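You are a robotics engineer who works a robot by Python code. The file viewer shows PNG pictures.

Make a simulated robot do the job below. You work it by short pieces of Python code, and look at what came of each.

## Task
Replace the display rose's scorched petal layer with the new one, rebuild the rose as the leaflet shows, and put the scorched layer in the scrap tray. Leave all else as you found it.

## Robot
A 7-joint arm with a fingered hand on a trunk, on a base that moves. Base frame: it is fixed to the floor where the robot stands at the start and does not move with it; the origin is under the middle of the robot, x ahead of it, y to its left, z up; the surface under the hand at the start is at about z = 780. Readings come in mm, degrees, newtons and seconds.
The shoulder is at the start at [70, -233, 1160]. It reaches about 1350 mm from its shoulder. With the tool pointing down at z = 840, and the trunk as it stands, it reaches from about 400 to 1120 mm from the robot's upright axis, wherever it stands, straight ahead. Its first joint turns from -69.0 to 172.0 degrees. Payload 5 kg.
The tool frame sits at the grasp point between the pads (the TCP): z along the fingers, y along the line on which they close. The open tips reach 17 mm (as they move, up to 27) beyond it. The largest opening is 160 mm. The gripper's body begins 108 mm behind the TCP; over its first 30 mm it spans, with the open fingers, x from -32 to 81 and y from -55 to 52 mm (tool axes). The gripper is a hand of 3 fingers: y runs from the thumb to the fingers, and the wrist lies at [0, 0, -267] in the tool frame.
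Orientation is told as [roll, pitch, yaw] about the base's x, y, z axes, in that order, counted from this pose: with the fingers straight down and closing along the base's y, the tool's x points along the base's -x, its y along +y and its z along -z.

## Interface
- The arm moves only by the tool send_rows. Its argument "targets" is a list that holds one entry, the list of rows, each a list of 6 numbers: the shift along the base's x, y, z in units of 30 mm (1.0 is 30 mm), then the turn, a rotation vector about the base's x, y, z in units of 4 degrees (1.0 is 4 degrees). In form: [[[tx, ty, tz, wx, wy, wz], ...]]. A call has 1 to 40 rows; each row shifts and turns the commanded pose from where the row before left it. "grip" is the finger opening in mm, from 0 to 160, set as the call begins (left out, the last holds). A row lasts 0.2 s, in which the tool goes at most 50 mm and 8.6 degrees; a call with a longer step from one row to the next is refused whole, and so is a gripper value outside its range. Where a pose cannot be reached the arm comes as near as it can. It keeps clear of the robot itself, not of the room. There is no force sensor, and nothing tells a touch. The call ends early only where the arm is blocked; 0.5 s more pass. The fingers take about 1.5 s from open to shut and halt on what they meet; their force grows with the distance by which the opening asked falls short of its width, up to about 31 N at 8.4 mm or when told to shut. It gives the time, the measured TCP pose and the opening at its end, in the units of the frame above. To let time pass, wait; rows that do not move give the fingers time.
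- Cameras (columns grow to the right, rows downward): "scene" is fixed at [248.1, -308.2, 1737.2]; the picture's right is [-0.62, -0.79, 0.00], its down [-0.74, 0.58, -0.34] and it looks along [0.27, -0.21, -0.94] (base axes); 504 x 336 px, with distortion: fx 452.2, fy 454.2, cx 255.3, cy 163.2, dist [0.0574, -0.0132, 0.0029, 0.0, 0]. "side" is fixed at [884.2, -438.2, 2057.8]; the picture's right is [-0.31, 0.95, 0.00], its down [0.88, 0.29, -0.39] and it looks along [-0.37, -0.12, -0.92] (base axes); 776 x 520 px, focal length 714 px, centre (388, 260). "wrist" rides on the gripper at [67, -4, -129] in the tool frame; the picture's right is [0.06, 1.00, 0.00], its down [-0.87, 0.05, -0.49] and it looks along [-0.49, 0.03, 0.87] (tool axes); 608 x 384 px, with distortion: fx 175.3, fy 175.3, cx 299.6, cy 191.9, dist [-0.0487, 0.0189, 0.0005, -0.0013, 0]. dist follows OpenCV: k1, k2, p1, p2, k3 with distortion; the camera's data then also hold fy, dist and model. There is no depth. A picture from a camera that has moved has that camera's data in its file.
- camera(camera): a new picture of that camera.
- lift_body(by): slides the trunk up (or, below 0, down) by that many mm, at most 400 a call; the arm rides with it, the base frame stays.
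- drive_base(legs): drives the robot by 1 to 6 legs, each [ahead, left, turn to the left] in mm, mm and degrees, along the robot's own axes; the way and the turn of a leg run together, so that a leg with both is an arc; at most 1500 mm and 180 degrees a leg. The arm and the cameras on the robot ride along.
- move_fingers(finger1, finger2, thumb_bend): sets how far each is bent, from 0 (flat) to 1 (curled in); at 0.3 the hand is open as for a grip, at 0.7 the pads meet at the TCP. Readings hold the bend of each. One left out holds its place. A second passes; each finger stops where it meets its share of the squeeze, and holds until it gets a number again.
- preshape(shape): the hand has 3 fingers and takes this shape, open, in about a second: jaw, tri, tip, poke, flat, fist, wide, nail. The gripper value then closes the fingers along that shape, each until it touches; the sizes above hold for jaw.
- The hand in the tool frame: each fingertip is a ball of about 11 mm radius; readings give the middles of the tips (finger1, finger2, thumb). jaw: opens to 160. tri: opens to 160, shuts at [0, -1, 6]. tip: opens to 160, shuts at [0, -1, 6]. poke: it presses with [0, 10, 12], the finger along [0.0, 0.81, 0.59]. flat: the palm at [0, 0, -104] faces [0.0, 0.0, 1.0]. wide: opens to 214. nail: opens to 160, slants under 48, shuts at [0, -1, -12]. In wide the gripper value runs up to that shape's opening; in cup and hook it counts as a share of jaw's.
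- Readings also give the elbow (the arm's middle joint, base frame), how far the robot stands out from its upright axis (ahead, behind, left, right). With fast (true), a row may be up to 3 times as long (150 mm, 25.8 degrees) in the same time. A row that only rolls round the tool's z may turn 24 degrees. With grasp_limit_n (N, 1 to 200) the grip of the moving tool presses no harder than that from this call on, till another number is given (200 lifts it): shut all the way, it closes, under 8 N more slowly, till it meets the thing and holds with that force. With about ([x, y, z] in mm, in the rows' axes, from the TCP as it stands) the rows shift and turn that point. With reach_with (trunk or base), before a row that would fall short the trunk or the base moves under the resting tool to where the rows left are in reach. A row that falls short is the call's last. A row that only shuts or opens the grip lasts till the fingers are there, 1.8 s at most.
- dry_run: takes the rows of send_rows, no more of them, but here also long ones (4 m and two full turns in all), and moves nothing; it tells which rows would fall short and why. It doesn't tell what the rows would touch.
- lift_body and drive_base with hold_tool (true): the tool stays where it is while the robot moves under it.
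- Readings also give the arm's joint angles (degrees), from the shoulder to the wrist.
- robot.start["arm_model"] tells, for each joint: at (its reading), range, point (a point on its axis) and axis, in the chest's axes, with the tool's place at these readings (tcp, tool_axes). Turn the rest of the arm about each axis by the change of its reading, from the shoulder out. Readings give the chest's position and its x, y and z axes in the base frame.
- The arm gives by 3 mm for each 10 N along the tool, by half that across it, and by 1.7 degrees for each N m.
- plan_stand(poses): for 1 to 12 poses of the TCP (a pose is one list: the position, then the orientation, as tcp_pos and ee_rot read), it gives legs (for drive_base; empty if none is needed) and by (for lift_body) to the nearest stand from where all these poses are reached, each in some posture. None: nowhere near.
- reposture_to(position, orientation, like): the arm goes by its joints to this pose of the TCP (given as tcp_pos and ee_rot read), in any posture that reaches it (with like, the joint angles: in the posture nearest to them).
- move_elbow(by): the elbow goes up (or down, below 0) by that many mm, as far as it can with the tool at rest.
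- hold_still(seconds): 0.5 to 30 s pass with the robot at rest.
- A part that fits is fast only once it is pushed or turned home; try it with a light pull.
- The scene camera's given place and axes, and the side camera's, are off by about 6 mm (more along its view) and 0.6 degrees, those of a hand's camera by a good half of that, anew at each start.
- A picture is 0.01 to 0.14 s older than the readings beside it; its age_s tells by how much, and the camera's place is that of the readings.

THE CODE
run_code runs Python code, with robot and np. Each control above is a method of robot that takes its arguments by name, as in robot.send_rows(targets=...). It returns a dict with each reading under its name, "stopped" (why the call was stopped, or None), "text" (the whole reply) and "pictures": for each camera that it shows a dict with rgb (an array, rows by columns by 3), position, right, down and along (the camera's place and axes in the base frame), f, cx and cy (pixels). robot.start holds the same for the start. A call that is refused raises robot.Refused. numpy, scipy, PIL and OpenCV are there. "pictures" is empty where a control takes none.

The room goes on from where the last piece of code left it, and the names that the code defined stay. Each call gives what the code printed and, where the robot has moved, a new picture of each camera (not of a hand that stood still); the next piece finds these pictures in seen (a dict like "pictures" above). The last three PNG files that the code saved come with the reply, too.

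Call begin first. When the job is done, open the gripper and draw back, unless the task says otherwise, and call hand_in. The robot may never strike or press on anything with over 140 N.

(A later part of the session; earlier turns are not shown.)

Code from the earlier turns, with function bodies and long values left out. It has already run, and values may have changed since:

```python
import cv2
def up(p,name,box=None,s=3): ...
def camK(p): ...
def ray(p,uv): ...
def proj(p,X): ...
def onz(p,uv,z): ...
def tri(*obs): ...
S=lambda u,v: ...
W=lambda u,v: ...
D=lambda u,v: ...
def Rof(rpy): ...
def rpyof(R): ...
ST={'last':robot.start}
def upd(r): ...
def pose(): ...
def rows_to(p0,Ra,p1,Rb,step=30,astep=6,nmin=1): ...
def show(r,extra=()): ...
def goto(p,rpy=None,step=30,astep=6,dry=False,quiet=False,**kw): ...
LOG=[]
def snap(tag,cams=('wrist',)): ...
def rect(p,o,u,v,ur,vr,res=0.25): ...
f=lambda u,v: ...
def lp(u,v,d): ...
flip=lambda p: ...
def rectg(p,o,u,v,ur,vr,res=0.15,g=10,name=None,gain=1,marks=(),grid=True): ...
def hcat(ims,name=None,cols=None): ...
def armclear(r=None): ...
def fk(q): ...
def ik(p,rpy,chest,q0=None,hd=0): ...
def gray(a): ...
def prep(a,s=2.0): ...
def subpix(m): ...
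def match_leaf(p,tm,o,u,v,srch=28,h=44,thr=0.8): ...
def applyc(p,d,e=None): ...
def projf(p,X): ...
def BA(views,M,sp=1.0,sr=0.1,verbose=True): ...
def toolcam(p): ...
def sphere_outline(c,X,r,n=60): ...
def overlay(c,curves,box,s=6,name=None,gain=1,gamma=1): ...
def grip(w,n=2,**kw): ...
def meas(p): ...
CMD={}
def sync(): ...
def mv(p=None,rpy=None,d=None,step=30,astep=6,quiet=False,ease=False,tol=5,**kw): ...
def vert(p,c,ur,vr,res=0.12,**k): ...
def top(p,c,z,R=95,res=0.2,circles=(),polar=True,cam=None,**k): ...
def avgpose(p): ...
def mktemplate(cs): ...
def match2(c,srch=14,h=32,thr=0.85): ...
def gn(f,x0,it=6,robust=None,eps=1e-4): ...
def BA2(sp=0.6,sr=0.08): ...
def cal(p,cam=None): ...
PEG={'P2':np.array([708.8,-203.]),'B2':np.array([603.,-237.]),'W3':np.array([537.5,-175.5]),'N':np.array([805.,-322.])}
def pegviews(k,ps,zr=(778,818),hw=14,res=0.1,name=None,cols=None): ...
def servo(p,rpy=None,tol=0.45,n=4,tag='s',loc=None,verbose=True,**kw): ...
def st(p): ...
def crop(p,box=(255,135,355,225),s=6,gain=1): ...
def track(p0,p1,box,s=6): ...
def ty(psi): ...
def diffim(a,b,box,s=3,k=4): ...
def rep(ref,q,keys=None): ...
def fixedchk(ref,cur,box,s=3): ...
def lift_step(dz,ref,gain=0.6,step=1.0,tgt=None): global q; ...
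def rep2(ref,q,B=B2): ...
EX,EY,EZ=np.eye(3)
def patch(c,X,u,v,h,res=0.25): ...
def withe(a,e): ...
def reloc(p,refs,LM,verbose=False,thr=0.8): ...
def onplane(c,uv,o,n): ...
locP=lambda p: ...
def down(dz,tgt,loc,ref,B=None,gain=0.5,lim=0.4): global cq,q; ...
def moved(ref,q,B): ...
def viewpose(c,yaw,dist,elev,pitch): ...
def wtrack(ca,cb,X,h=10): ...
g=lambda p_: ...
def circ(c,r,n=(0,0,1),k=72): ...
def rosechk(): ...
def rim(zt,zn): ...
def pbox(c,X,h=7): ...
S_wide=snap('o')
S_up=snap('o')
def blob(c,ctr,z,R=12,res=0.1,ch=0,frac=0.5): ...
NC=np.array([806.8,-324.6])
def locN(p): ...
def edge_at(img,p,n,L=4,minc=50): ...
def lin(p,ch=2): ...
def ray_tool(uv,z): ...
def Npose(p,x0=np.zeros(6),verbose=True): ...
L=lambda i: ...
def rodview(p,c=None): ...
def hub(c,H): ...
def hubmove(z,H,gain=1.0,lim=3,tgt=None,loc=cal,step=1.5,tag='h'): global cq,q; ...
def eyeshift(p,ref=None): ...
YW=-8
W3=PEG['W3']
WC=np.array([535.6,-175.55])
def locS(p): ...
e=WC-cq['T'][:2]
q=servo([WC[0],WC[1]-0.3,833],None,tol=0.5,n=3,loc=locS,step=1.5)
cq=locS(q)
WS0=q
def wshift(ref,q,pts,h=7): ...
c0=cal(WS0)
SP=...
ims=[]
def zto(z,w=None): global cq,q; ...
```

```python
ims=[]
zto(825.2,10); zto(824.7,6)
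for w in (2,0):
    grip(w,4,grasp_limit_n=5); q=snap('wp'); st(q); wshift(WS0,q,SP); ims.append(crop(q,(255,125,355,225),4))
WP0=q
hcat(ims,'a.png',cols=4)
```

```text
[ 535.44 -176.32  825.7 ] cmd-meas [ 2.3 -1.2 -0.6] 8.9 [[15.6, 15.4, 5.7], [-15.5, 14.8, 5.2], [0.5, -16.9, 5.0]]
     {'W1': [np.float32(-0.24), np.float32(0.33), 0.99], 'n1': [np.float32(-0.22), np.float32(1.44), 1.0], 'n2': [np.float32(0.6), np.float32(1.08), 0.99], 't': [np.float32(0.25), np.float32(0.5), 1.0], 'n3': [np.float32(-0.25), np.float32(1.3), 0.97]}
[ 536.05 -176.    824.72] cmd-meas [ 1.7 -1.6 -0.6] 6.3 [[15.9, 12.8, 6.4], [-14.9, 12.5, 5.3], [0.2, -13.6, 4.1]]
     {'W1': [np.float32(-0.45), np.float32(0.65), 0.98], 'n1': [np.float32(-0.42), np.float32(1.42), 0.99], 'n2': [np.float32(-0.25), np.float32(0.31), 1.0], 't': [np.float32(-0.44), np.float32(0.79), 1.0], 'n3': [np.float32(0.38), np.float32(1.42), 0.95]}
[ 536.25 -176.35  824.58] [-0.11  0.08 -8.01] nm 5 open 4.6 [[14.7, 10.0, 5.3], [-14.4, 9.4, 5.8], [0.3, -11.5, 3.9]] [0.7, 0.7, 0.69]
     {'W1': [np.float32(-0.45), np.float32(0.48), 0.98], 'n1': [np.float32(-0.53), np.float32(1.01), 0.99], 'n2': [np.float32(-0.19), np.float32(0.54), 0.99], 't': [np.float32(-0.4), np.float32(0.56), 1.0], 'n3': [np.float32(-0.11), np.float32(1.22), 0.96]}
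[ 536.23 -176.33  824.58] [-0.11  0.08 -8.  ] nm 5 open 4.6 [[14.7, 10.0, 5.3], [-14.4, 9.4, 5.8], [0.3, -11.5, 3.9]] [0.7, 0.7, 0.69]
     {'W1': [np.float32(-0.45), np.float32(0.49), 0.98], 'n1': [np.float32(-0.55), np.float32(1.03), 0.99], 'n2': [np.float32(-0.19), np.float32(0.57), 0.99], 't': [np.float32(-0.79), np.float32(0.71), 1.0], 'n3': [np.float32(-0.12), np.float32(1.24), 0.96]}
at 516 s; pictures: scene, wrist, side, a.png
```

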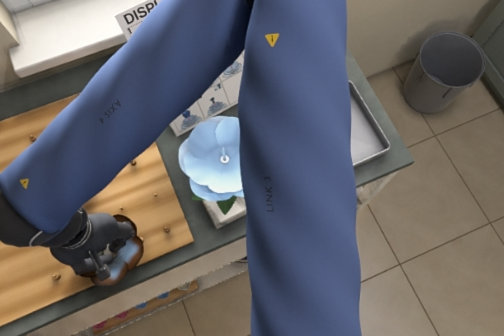

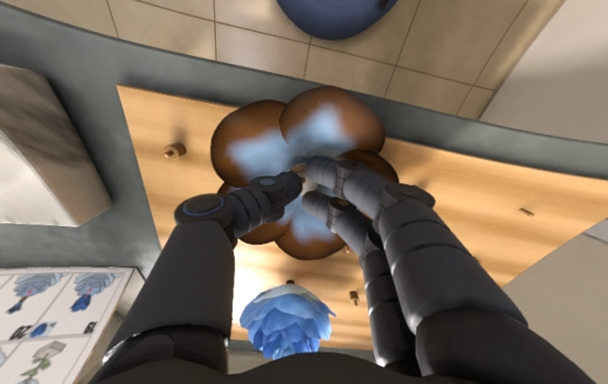

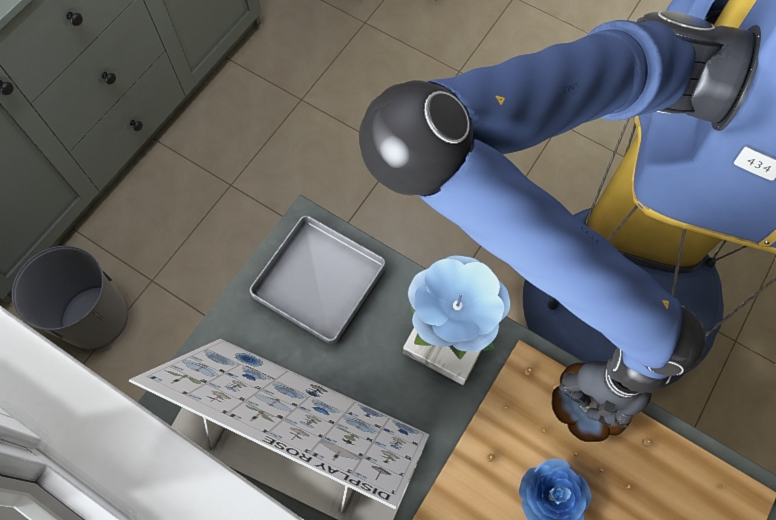

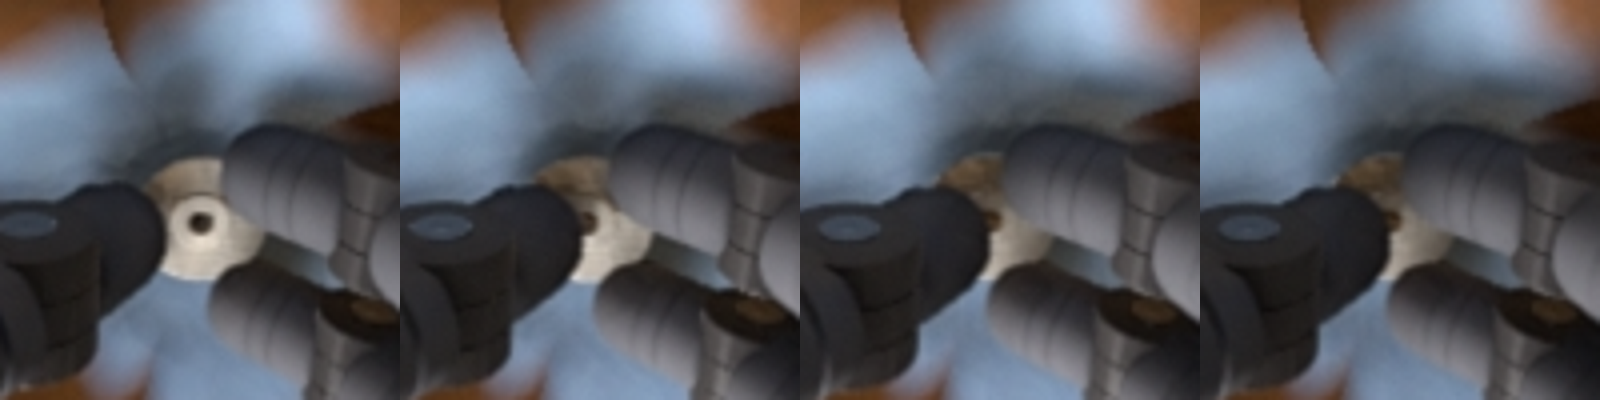

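```python
ims=[crop(q,(275,150,335,210),6,gain=1.6)]
for dz in (2,3,5,10):
    mv(d=[0,0,dz],step=1.0 if dz<6 else 2,quiet=True,tol=9); q=snap('wl'); st(q); wshift(WS0,q,SP); ims.append(crop(q,(275,150,335,210),6,gain=1.6))
hcat(ims,'a.png',cols=5)
```

```text
[ 535.66 -176.16  824.76] [-0.19  0.06 -8.03] nm 5 open 4.6 [[14.7, 10.0, 5.3], [-14.4, 9.4, 5.8], [0.3, -11.5, 3.9]] [0.7, 0.7, 0.69]
     {'W1': [np.float32(-0.26), np.float32(0.61), 0.99], 'n1': [np.float32(-0.3), np.float32(1.14), 0.99], 'n2': [np.float32(-0.36), np.float32(0.52), 0.99], 't': [np.float32(-0.27), np.float32(0.74), 1.0], 'n3': [np.float32(-0.03), np.float32(0.77), 0.95]}
[ 536.19 -177.53  827.41] [-0.02  0.04 -8.06] nm 5 open 4.6 [[14.7, 10.0, 5.3], [-14.4, 9.4, 5.8], [0.3, -11.5, 3.9]] [0.7, 0.7, 0.69]
     {'W1': [np.float32(0.04), np.float32(0.13), 0.99], 'n1': [np.float32(-0.02), np.float32(0.73), 1.0], 'n2': [np.float32(0.39), np.float32(0.03), 0.99], 't': [np.float32(0.02), np.float32(0.26), 1.0], 'n3': [np.float32(0.44), np.float32(0.7), 0.96]}
[ 535.6  -175.69  833.2 ] [-0.09  0.02 -8.06] nm 8 open 4.6 [[14.7, 10.0, 5.3], [-14.4, 9.4, 5.8], [0.3, -11.5, 3.9]] [0.7, 0.7, 0.69]
     {'W1': [np.float32(-0.38), np.float32(0.87), 0.99], 'n1': [np.float32(-0.44), np.float32(1.52), 0.99], 'n2': [np.float32(-0.2), np.float32(0.71), 1.0], 't': [np.float32(-0.22), np.float32(1.03), 1.0], 'n3': [np.float32(0.01), np.float32(1.39), 0.96]}
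[ 535.97 -175.8   843.12] [-0.1   0.   -8.05] nm 8 open 4.6 [[14.7, 10.0, 5.3], [-14.4, 9.4, 5.8], [0.3, -11.5, 3.9]] [0.7, 0.7, 0.69]
     {'W1': [np.float32(-0.37), np.float32(0.85), 0.99], 'n1': [np.float32(-0.56), np.float32(1.5), 0.98], 'n2': [np.float32(-0.32), np.float32(0.73), 0.99], 't': [np.float32(-0.16), np.float32(1.05), 1.0], 'n3': [np.float32(-0.04), np.float32(1.29), 0.97]}
at 520 s; pictures: scene, wrist, side, a.png
```

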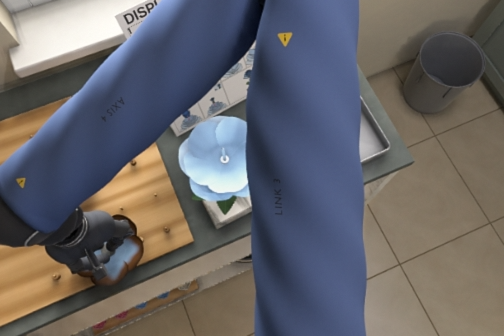

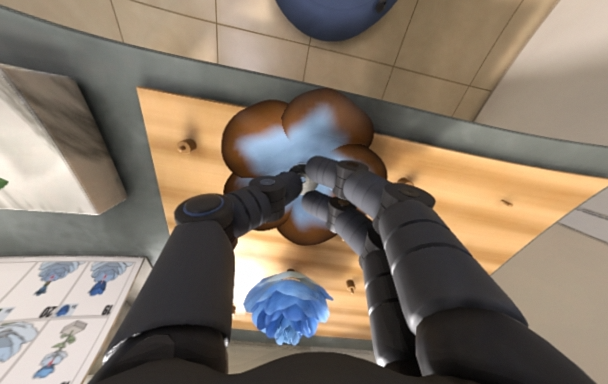

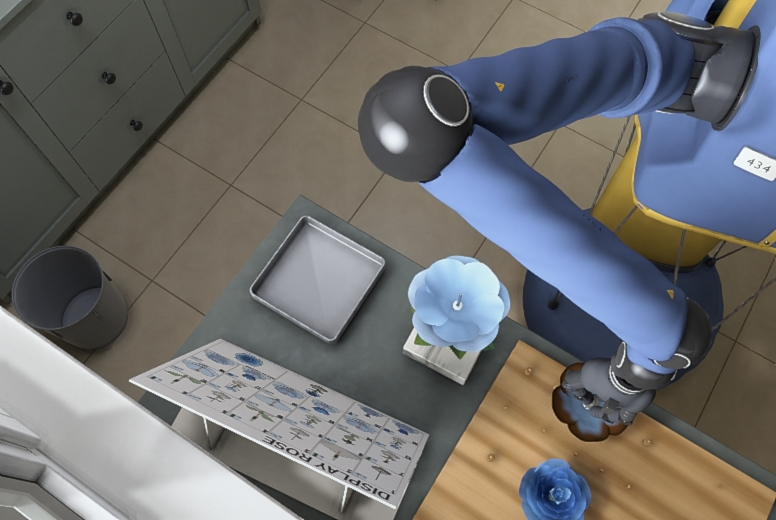

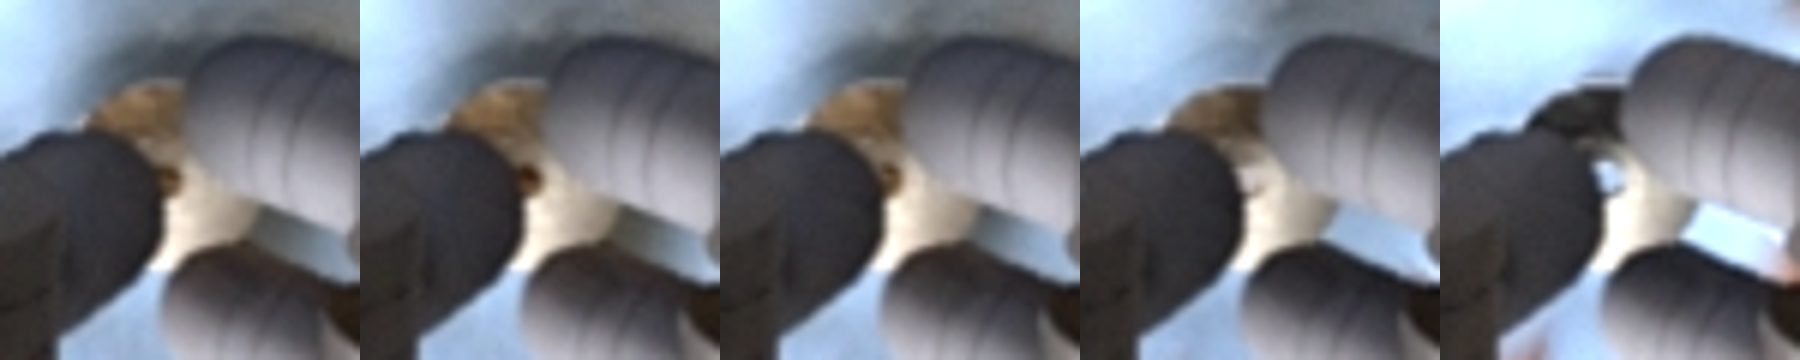

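```python
WH0=q
def toolview(p,z,c=(0,0),R=22,circles=(15,),gain=1.5,res=0.07):
    return rectg(toolcam(p),[c[0],c[1],z],[0,1,0],[1,0,0],(-R,R),(-R,R),res,marks=[(0,0,r) for r in circles],gain=gain)
hcat([toolview(WP0,15.1,circles=(14.7,)),toolview(WH0,15.1,circles=(14.7,)),toolview(WH0,13.6,circles=(3,6.5))],'a.png')
```

```text
at 520 s; pictures: a.png
```

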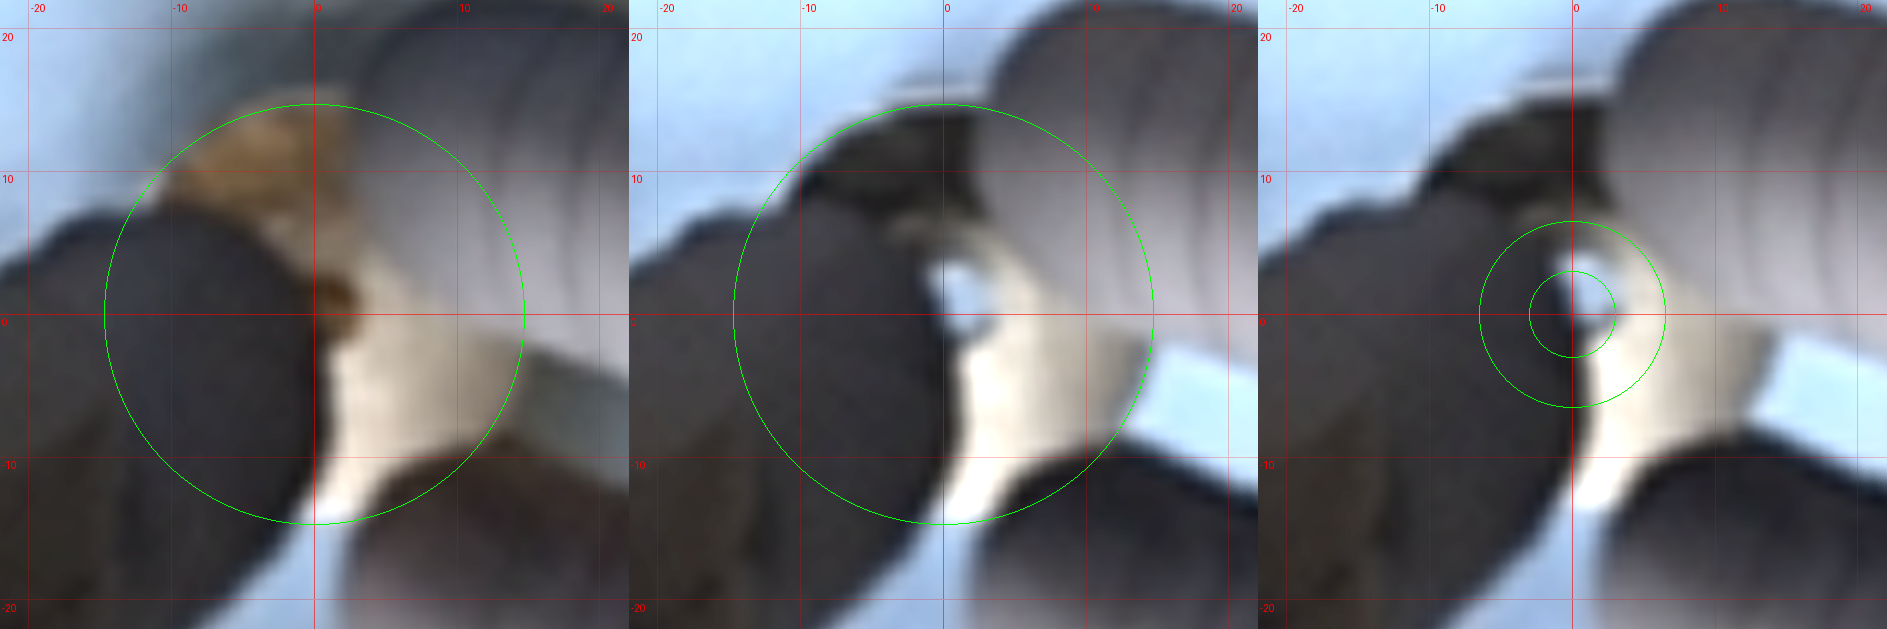

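```python
HW=np.array([0.7,0.15,18.6])
mv(d=[0,0,40],step=8,ease=True,quiet=True,tol=9)
mv([600,-270,925],step=15,ease=True,quiet=True)
mv([760,-325,925],step=18,ease=True); pa=snap('pN'); st(pa)
mv([850,-320,880],step=15,ease=True); pb=snap('pN'); st(pb)
mv([800,-285,860],step=15,ease=True); pc=snap('pN'); st(pc)
ims=[]
for p in (pa,pb,pc):
    ims.append(top(p,NC,808,14,0.06,circles=(2,),polar=False))
for p in (pa,pb,pc):
    ims.append(top(p,NC,800,14,0.06,circles=(2,6),polar=False))
hcat(ims,'a.png',cols=3)
hcat([toolview(WH0,15.1,circles=(14.7,)),toolview(pc,15.1,circles=(14.7,))],'b.png')
```

```text
t 529.2 cmd [ 760. -325.  925.] err [-3.2  0.6 -1.1] [0. 0. 0.] open 4.6 J [-48.8, 141.0, 42.3, 105.9, -63.7, 24.4, 67.4]
[ 756.85 -323.71  923.28] [-0.16  0.11 -8.01] nm 25 open 4.6 [[14.7, 10.0, 5.3], [-14.4, 9.4, 5.8], [0.3, -11.5, 3.9]] [0.7, 0.7, 0.69]
t 532.2 cmd [ 850. -320.  880.] err [-0.6 -0.1 -1.1] [0. 0. 0.] open 4.6 J [-57.4, 146.7, 43.4, 91.9, -62.1, 25.5, 61.8]
[ 849.36 -319.    878.26] [-0.07  0.03 -8.02] nm 0 open 4.6 [[14.7, 10.0, 5.3], [-14.4, 9.4, 5.8], [0.3, -11.5, 3.9]] [0.7, 0.7, 0.69]
t 534.4 cmd [ 800. -285.  860.] err [-1.1  0.2 -3.8] [-0.1   0.01 -0.  ] open 4.6 J [-57.5, 145.1, 45.3, 100.4, -61.4, 21.1, 68.6]
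[ 799.02 -284.73  857.1 ] [-0.16  0.05 -8.07] nm 0 open 4.6 [[14.7, 10.0, 5.3], [-14.4, 9.4, 5.8], [0.3, -11.5, 3.9]] [0.7, 0.7, 0.69]
at 534 s; pictures: scene, wrist, side, a.png, b.png
```

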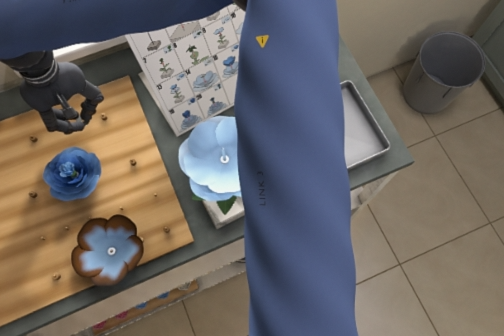

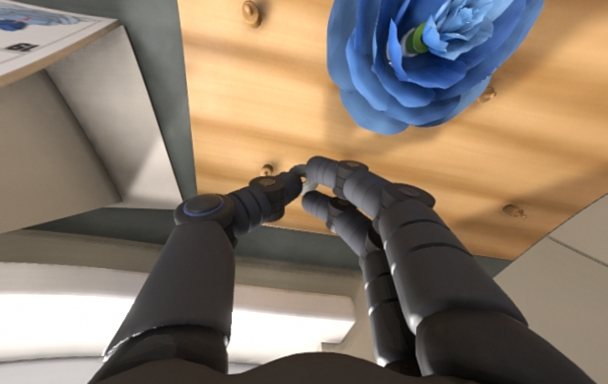

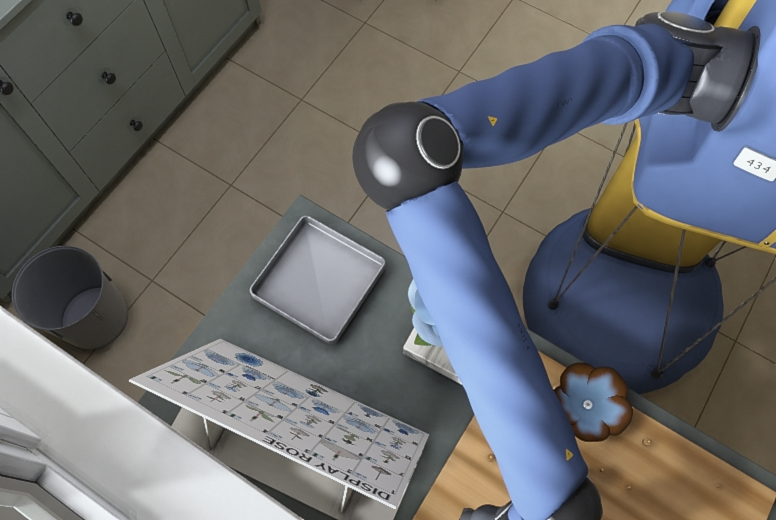

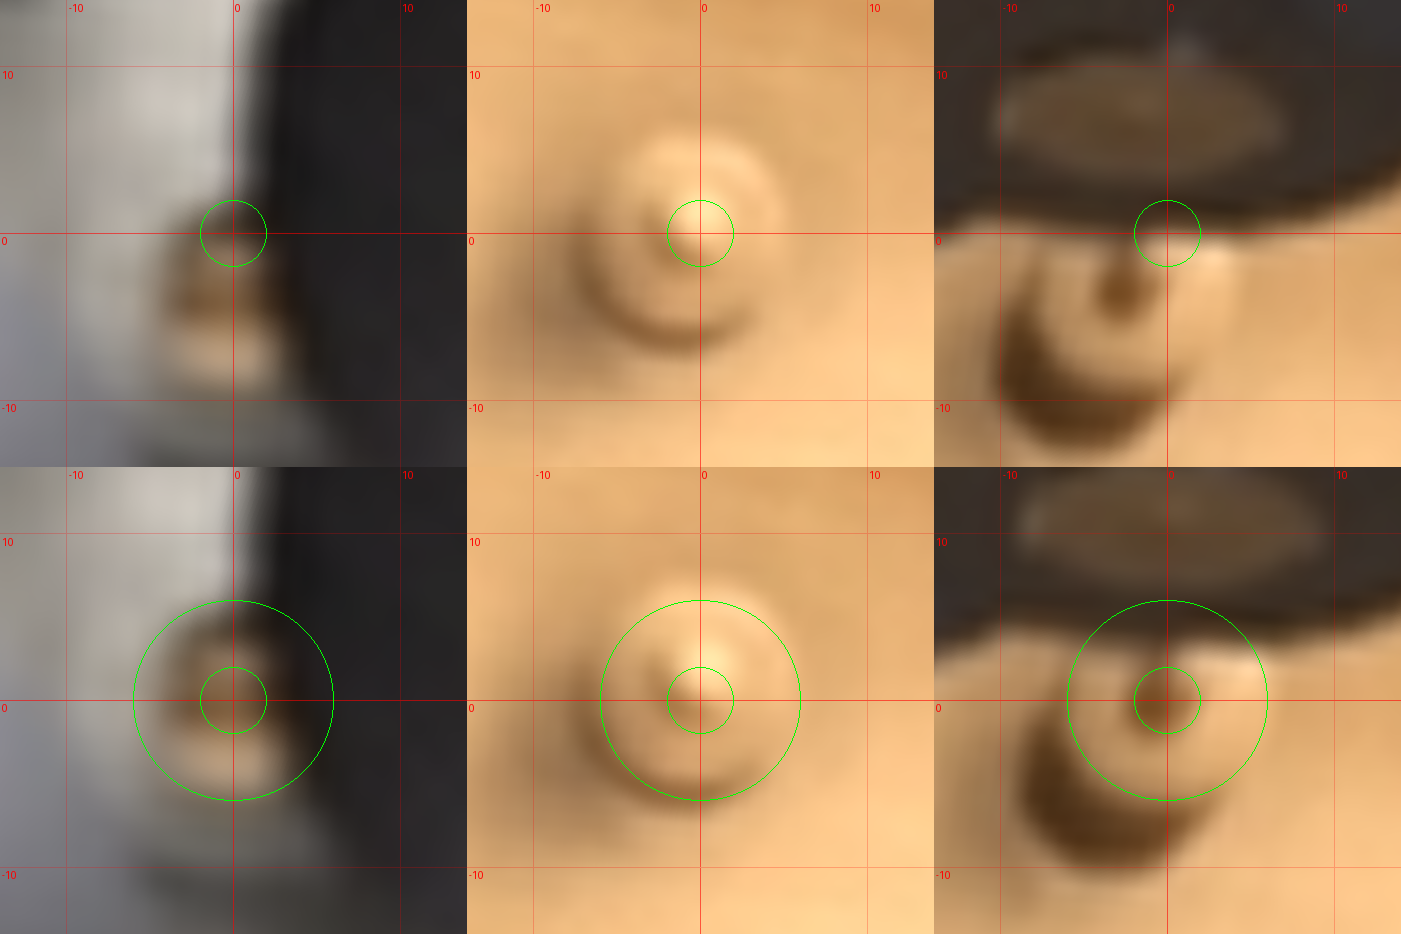

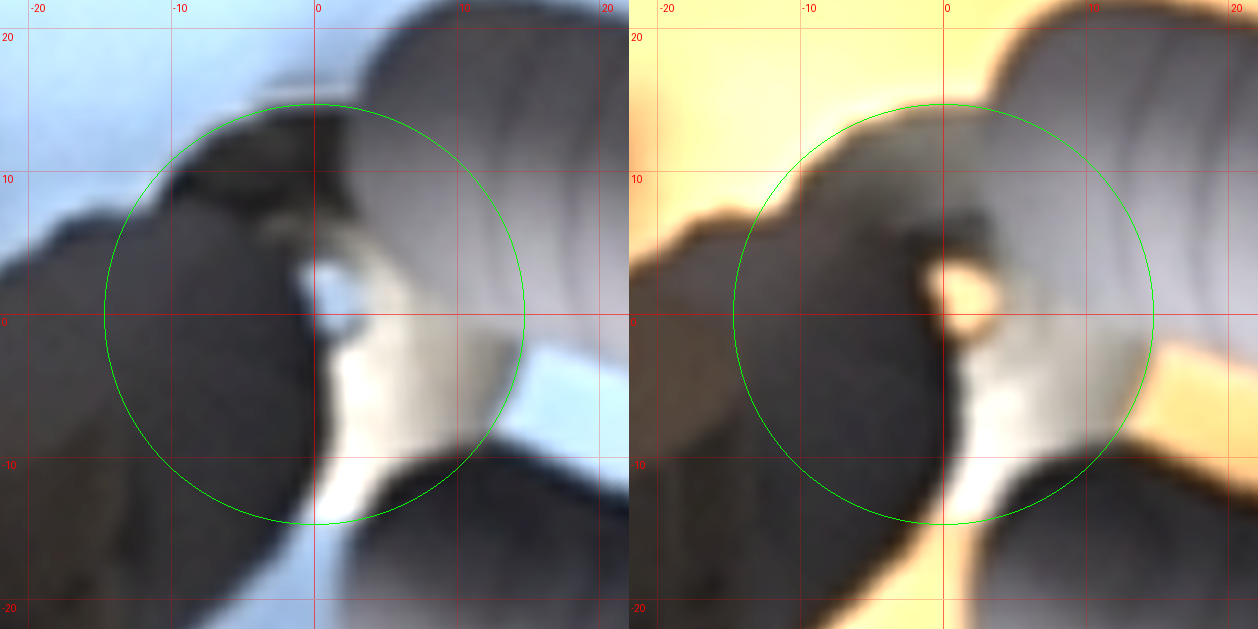

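```python
NP=np.array([807.0,-324.4]); HW=np.array([0.5,0.1,18.6])
q=pc; cq=cal(q); h=hub(cq,HW)
mv(d=[NP[0]-h[0],NP[1]-h[1],-10],step=10,ease=True,quiet=True,tol=9); q=snap('h'); cq=cal(q)
hubmove(816,HW,1.0,3,tgt=NP,step=3)
ims=[]
for z in (812,810,808.5):
    hubmove(z,HW,0.5,0.8,tgt=NP,step=1.2); ims.append(toolview(q,15.1,circles=(14.7,),res=0.09))
hcat(ims,'a.png')
```

```text
hub err [-1.09 -0.86] z 815.29 rpy [-0.15  0.06 -8.  ] nm 0 cmd-meas [ 2.2 -0.3  2.2] 4.6
hub err [-0.29  0.29] z 811.61 rpy [-0.07  0.03 -8.03] nm 0 cmd-meas [ 2.  -1.   2.6] 4.6
hub err [ 0.49 -0.19] z 810.03 rpy [-0.11  0.08 -7.99] nm 0 cmd-meas [ 1.3 -0.7  2.6] 4.6
hub err [0.25 0.51] z 809.22 rpy [-0.1  0.  -8. ] nm 0 cmd-meas [ 1.3 -1.3  1.9] 4.6
at 540 s; pictures: scene, wrist, side, a.png
```

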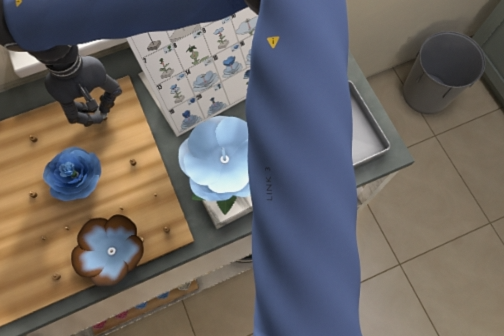

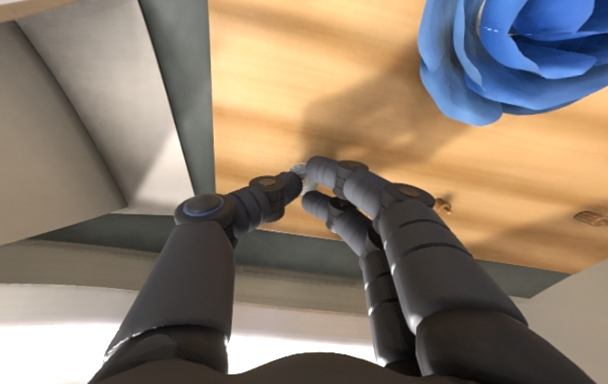

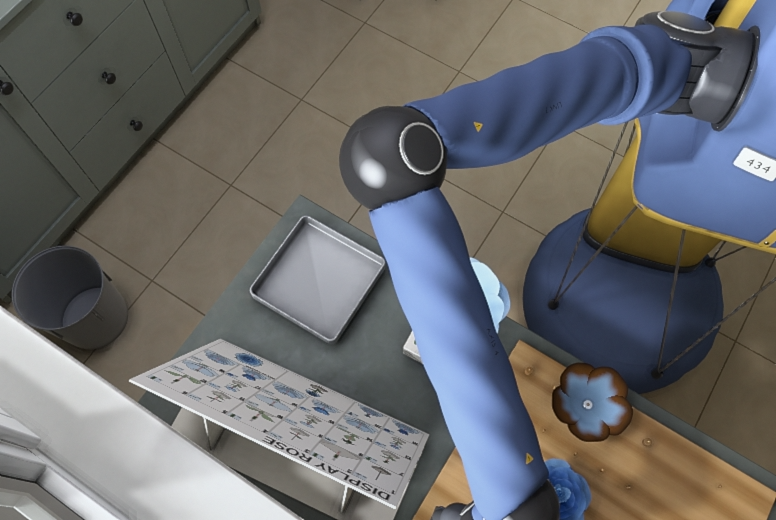

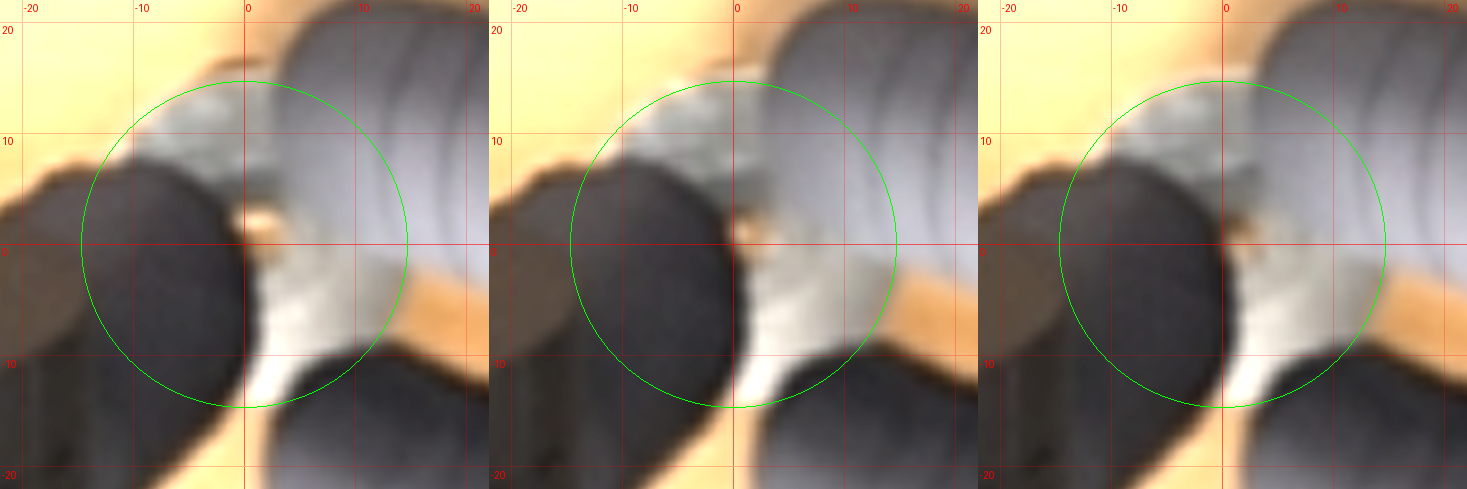

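```python
ims=[]; Wr=q
for z in (807.5,806,804.5,803):
    hubmove(z,HW,0.3,0.3,tgt=NP,step=1.0); ims.append(toolview(q,15.1,circles=(14.7,),res=0.1)); print('   ',track(Wr,q,(292,160,320,200),3),ST['last']['fingertips'])
    if CMD['p'][2]-cq['T'][2]<0.3: break
hcat(ims,'a.png')
```

```text
hub err [ 0.17 -0.61] z 806.69 rpy [-0.08  0.06 -8.01] nm 0 cmd-meas [ 1.3 -0.3  2.7] 4.6
    [0.04 0.02 1.  ] [[14.7, 10.0, 5.3], [-14.4, 9.4, 5.8], [0.3, -11.5, 3.9]]
hub err [-0.92 -0.89] z 807.27 rpy [-0.06  0.09 -8.02] nm 0 cmd-meas [2.3 0.2 1.4] 4.6
    [0.03 0.01 1.  ] [[14.7, 10.0, 5.3], [-14.4, 9.4, 5.8], [0.3, -11.5, 3.9]]
hub err [-0.87  0.93] z 803.76 rpy [-0.17  0.11 -7.99] nm 0 cmd-meas [ 2.6 -1.4  2.1] 4.6
    [-0.16  0.07  0.99] [[14.7, 10.0, 5.3], [-14.4, 9.4, 5.8], [0.3, -11.5, 3.9]]
hub err [ 0.53 -0.68] z 803.93 rpy [-0.07  0.16 -8.02] nm 0 cmd-meas [ 1.4 -0.1  1.2] 4.5
    [0.03 0.03 0.99] [[14.7, 10.0, 5.3], [-14.4, 9.4, 5.8], [0.3, -11.5, 3.9]]
at 542 s; pictures: scene, wrist, side, a.png
```

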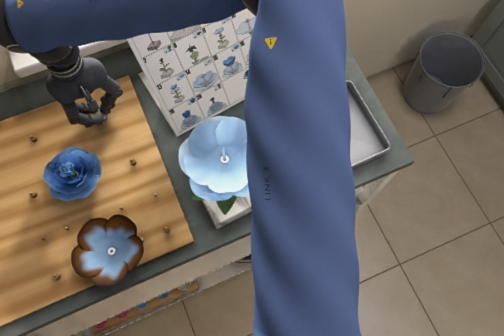

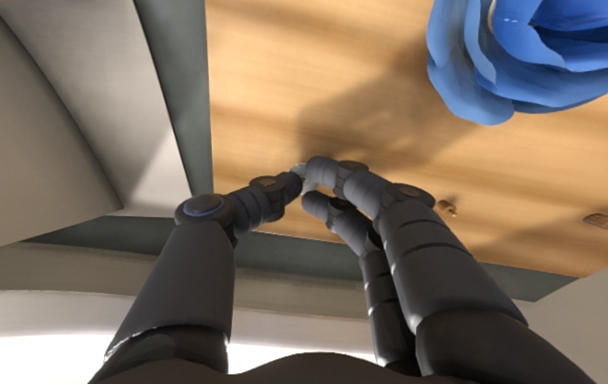

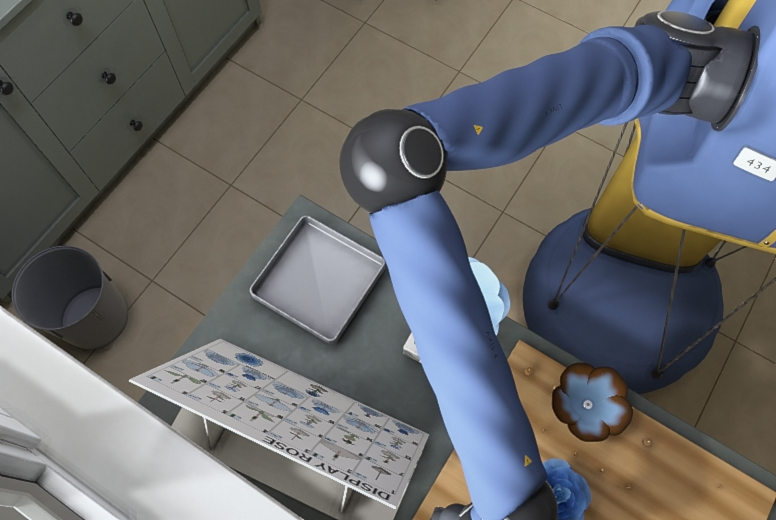

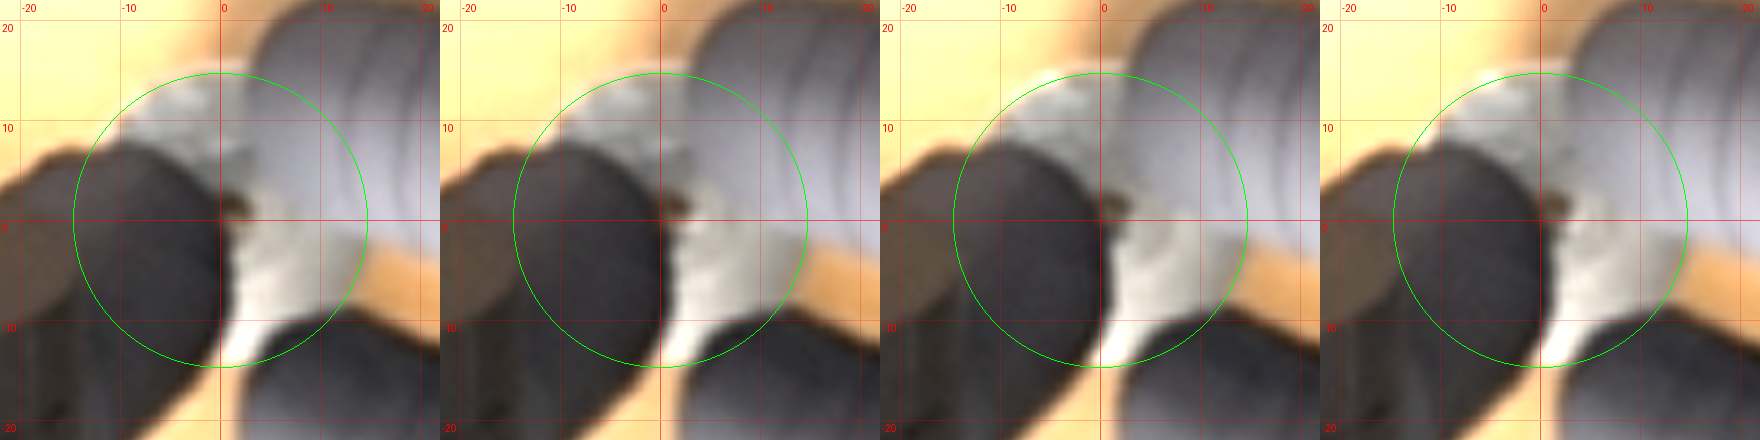

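```python
hubmove(802,HW,0.3,0.3,tgt=NP,step=1.0); print('   ',track(Wr,q,(292,160,320,200),3),ST['last']['fingertips'])
ims=[crop(q,(255,125,355,225),4)]
for w in (9,16,44):
    grip(w,5); q=snap('o'); st(q); ims.append(crop(q,(255,125,355,225),4))
hcat(ims,'a.png')
```

```text
hub err [0.09 0.1 ] z 800.94 rpy [-0.16  0.14 -8.  ] nm 0 cmd-meas [ 1.7 -0.7  2.3] 4.5
    [-0.11 -0.04  0.98] [[14.7, 10.0, 5.3], [-14.4, 9.4, 5.8], [0.3, -11.5, 3.9]]
[ 807.88 -324.47  819.8 ] [-0.1   0.05 -8.  ] nm 0 open 8.3 [[15.1, 15.2, 5.8], [-14.7, 14.3, 6.1], [0.1, -16.9, 4.9]] [0.68, 0.68, 0.68]
[ 807.88 -324.47  819.8 ] [-0.1   0.05 -8.  ] nm 0 open 15.3 [[15.2, 17.7, 6.5], [-15.2, 18.9, 5.7], [1.1, -20.4, 5.3]] [0.66, 0.66, 0.66]
[ 807.88 -324.47  819.8 ] [-0.1   0.05 -8.  ] nm 0 open 43.2 [[14.6, 31.9, 6.4], [-15.1, 33.4, 6.1], [0.1, -34.0, 5.3]] [0.59, 0.59, 0.59]
at 548 s; pictures: scene, wrist, side, a.png
```

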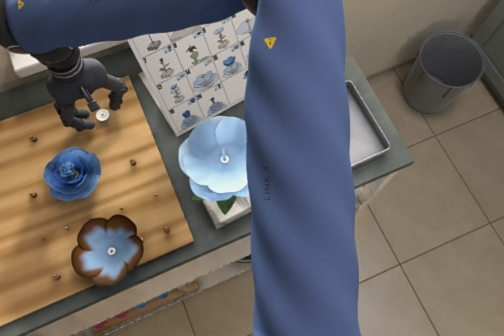

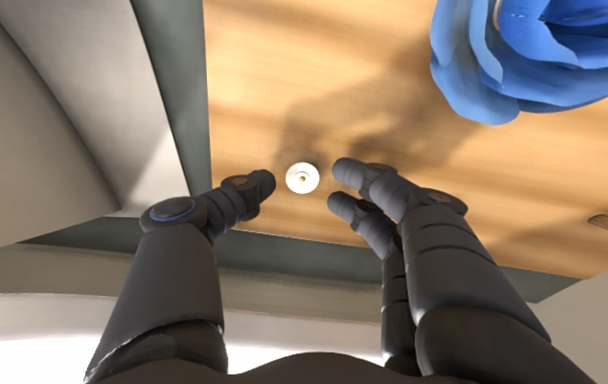

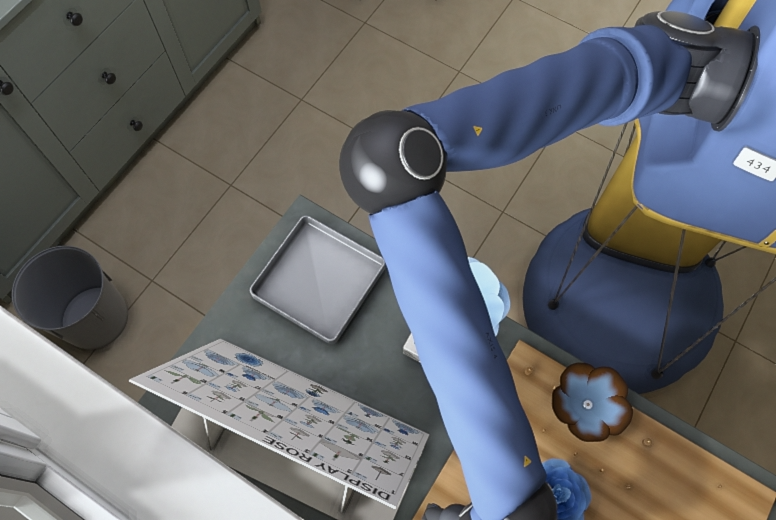

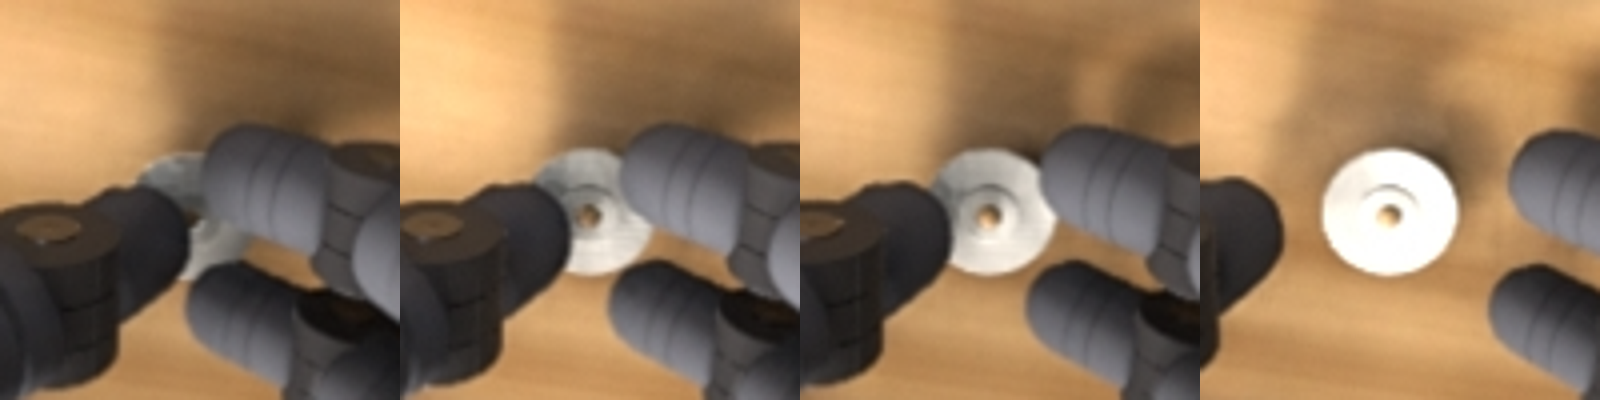

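```python
def locW(p):
    c=dict(cal(p)); b=blob(c,NP,803.5,R=19,ch=2); d=np.r_[NP-b[0],0]
    c['T']=c['T']+d; c['position']=c['position']+d; c['b']=b; return c
GW=NP-2.5*ty(YW)
cq=locW(q); print(cq['b'],cq['T']); e=GW-cq['T'][:2]
mv(d=[e[0],e[1],812-cq['T'][2]],step=2,quiet=True,tol=9)
q=servo([GW[0],GW[1],809.3],None,tol=0.5,n=3,loc=locW,step=1.0); cq=locW(q); print(cq['b'],CMD['p']-cal(q)['T'])
W0=q; ims=[crop(q,(255,135,355,235),4)]
for w in (36,31,27):
    grip(w,3,grasp_limit_n=5); q=snap('wc'); st(q); print('   ',track(W0,q,(294,172,314,194),4)); ims.append(crop(q,(255,135,355,235),4))
hcat(ims,'a.png')
```

```text
(array([ 806.8 , -323.63]), np.float64(14.715593106696533), np.float64(0.0963276542829792)) [ 808.08 -325.23  819.8 ]
  at [ 806.81 -326.48  812.15] [-0.13  0.13 -7.99] e [-0.16 -0.39 -2.85] nm 0
  at [ 806.04 -326.39  809.24] [-0.13  0.05 -8.01] e [ 0.61 -0.49  0.06] nm 0
  at [ 806.04 -326.39  809.45] [-0.13  0.04 -8.01] e [ 0.61 -0.49 -0.15] nm 0
  at [ 807.82 -327.61  807.9 ] [-0.07  0.04 -8.01] e [-1.17  0.73  1.4 ] nm 0
(array([ 807.33, -323.69]), np.float64(14.711479817368822), np.float64(0.10410479433882364)) [ 0.8  -1.2   3.17]
[ 808.06 -326.75  807.91] [-0.07  0.03 -8.01] nm 0 open 36.4 [[14.8, 27.6, 6.4], [-15.5, 28.9, 7.4], [-0.1, -29.5, 5.2]] [0.61, 0.61, 0.6]
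    [-0.15  0.2   0.97]
[ 808.05 -326.75  807.91] [-0.07  0.03 -8.01] nm 0 open 30.4 [[14.5, 25.9, 6.2], [-14.7, 26.5, 7.6], [0.4, -27.2, 5.2]] [0.62, 0.62, 0.62]
    [-0.19  0.21  0.98]
[ 808.05 -326.75  807.91] [-0.07  0.03 -8.01] nm 0 open 25.8 [[14.8, 24.4, 6.0], [-14.6, 24.2, 7.1], [0.8, -25.1, 4.1]] [0.63, 0.63, 0.64]
    [ 0.57 -0.04  0.95]
at 554 s; pictures: scene, wrist, side, a.png
```

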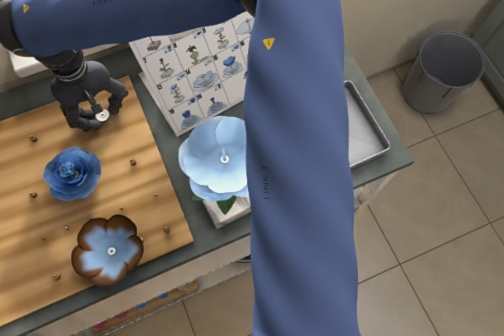

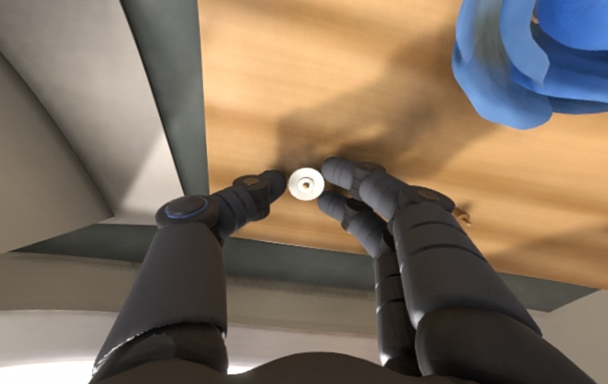

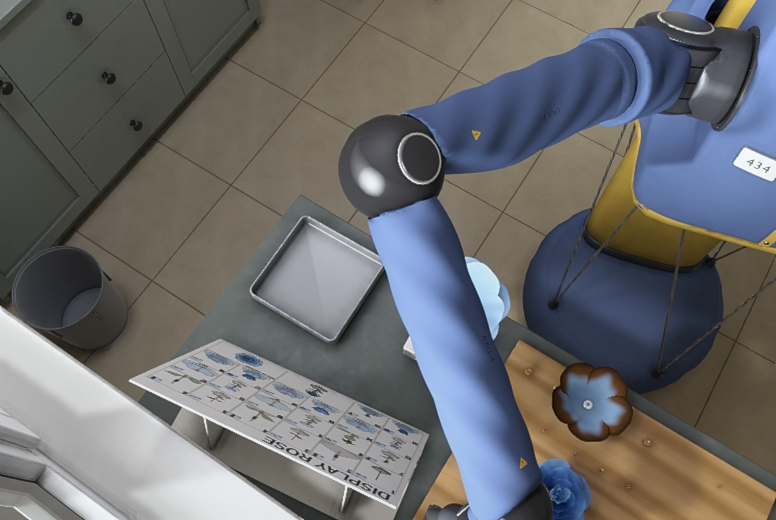

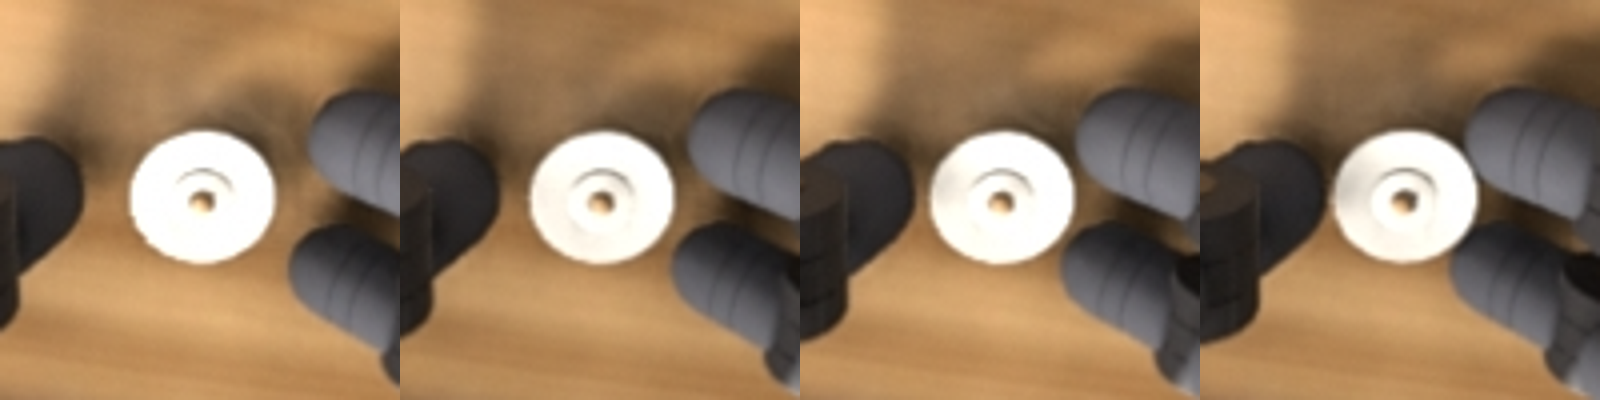

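```python
ims=[]
for w in (23,0):
    grip(w,4,grasp_limit_n=5); q=snap('wc'); st(q); print('   ',track(W0,q,(294,172,314,194),4)); ims.append(crop(q,(265,145,345,225),5))
W1_=q
for dz in (2,3,4,10):
    mv(d=[0,0,dz],step=1.0 if dz<6 else 2,quiet=True,tol=9); q=snap('wl'); st(q); print('   ',track(W1_,q,(290,168,322,200),4)); ims.append(crop(q,(265,145,345,225),5))
hcat(ims,'a.png',cols=3)
```

```text
[ 808.05 -326.7   807.91] [-0.07  0.04 -8.01] nm 0 open 21.9 [[14.2, 22.9, 6.8], [-14.8, 22.9, 6.3], [0.4, -23.1, 4.5]] [0.64, 0.64, 0.65]
    [ 0.56 -0.09  0.9 ]
[ 807.95 -326.8   807.85] [-0.07  0.04 -8.01] nm 0 open 15.6 [[15.1, 18.6, 6.7], [-14.4, 17.9, 6.0], [-0.3, -20.9, 4.6]] [0.65, 0.66, 0.66]
    [0.5  0.44 0.76]
[ 806.57 -326.81  810.67] [-0.07  0.02 -8.03] nm 0 open 15.7 [[15.1, 18.6, 6.7], [-14.4, 17.9, 6.0], [-0.3, -20.9, 4.6]] [0.65, 0.66, 0.66]
    [0.08 0.13 0.99]
[ 807.6  -327.72  814.18] [-0.13  0.07 -8.03] nm 0 open 15.9 [[15.1, 18.6, 6.7], [-14.4, 17.9, 6.0], [-0.3, -20.9, 4.6]] [0.65, 0.66, 0.66]
    [-0.    0.21  0.98]
[ 806.33 -327.01  817.22] [-0.07  0.02 -8.03] nm 0 open 15.9 [[15.1, 18.6, 6.7], [-14.4, 17.9, 6.0], [-0.3, -20.9, 4.6]] [0.65, 0.66, 0.66]
    [-0.02  0.22  0.97]
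[ 806.78 -327.17  827.  ] [-0.1   0.05 -8.  ] nm 0 open 15.7 [[15.1, 18.6, 6.7], [-15.6, 17.6, 6.2], [-0.3, -20.9, 4.6]] [0.65, 0.66, 0.66]
    [0.   0.28 0.94]
at 561 s; pictures: scene, wrist, side, a.png
```

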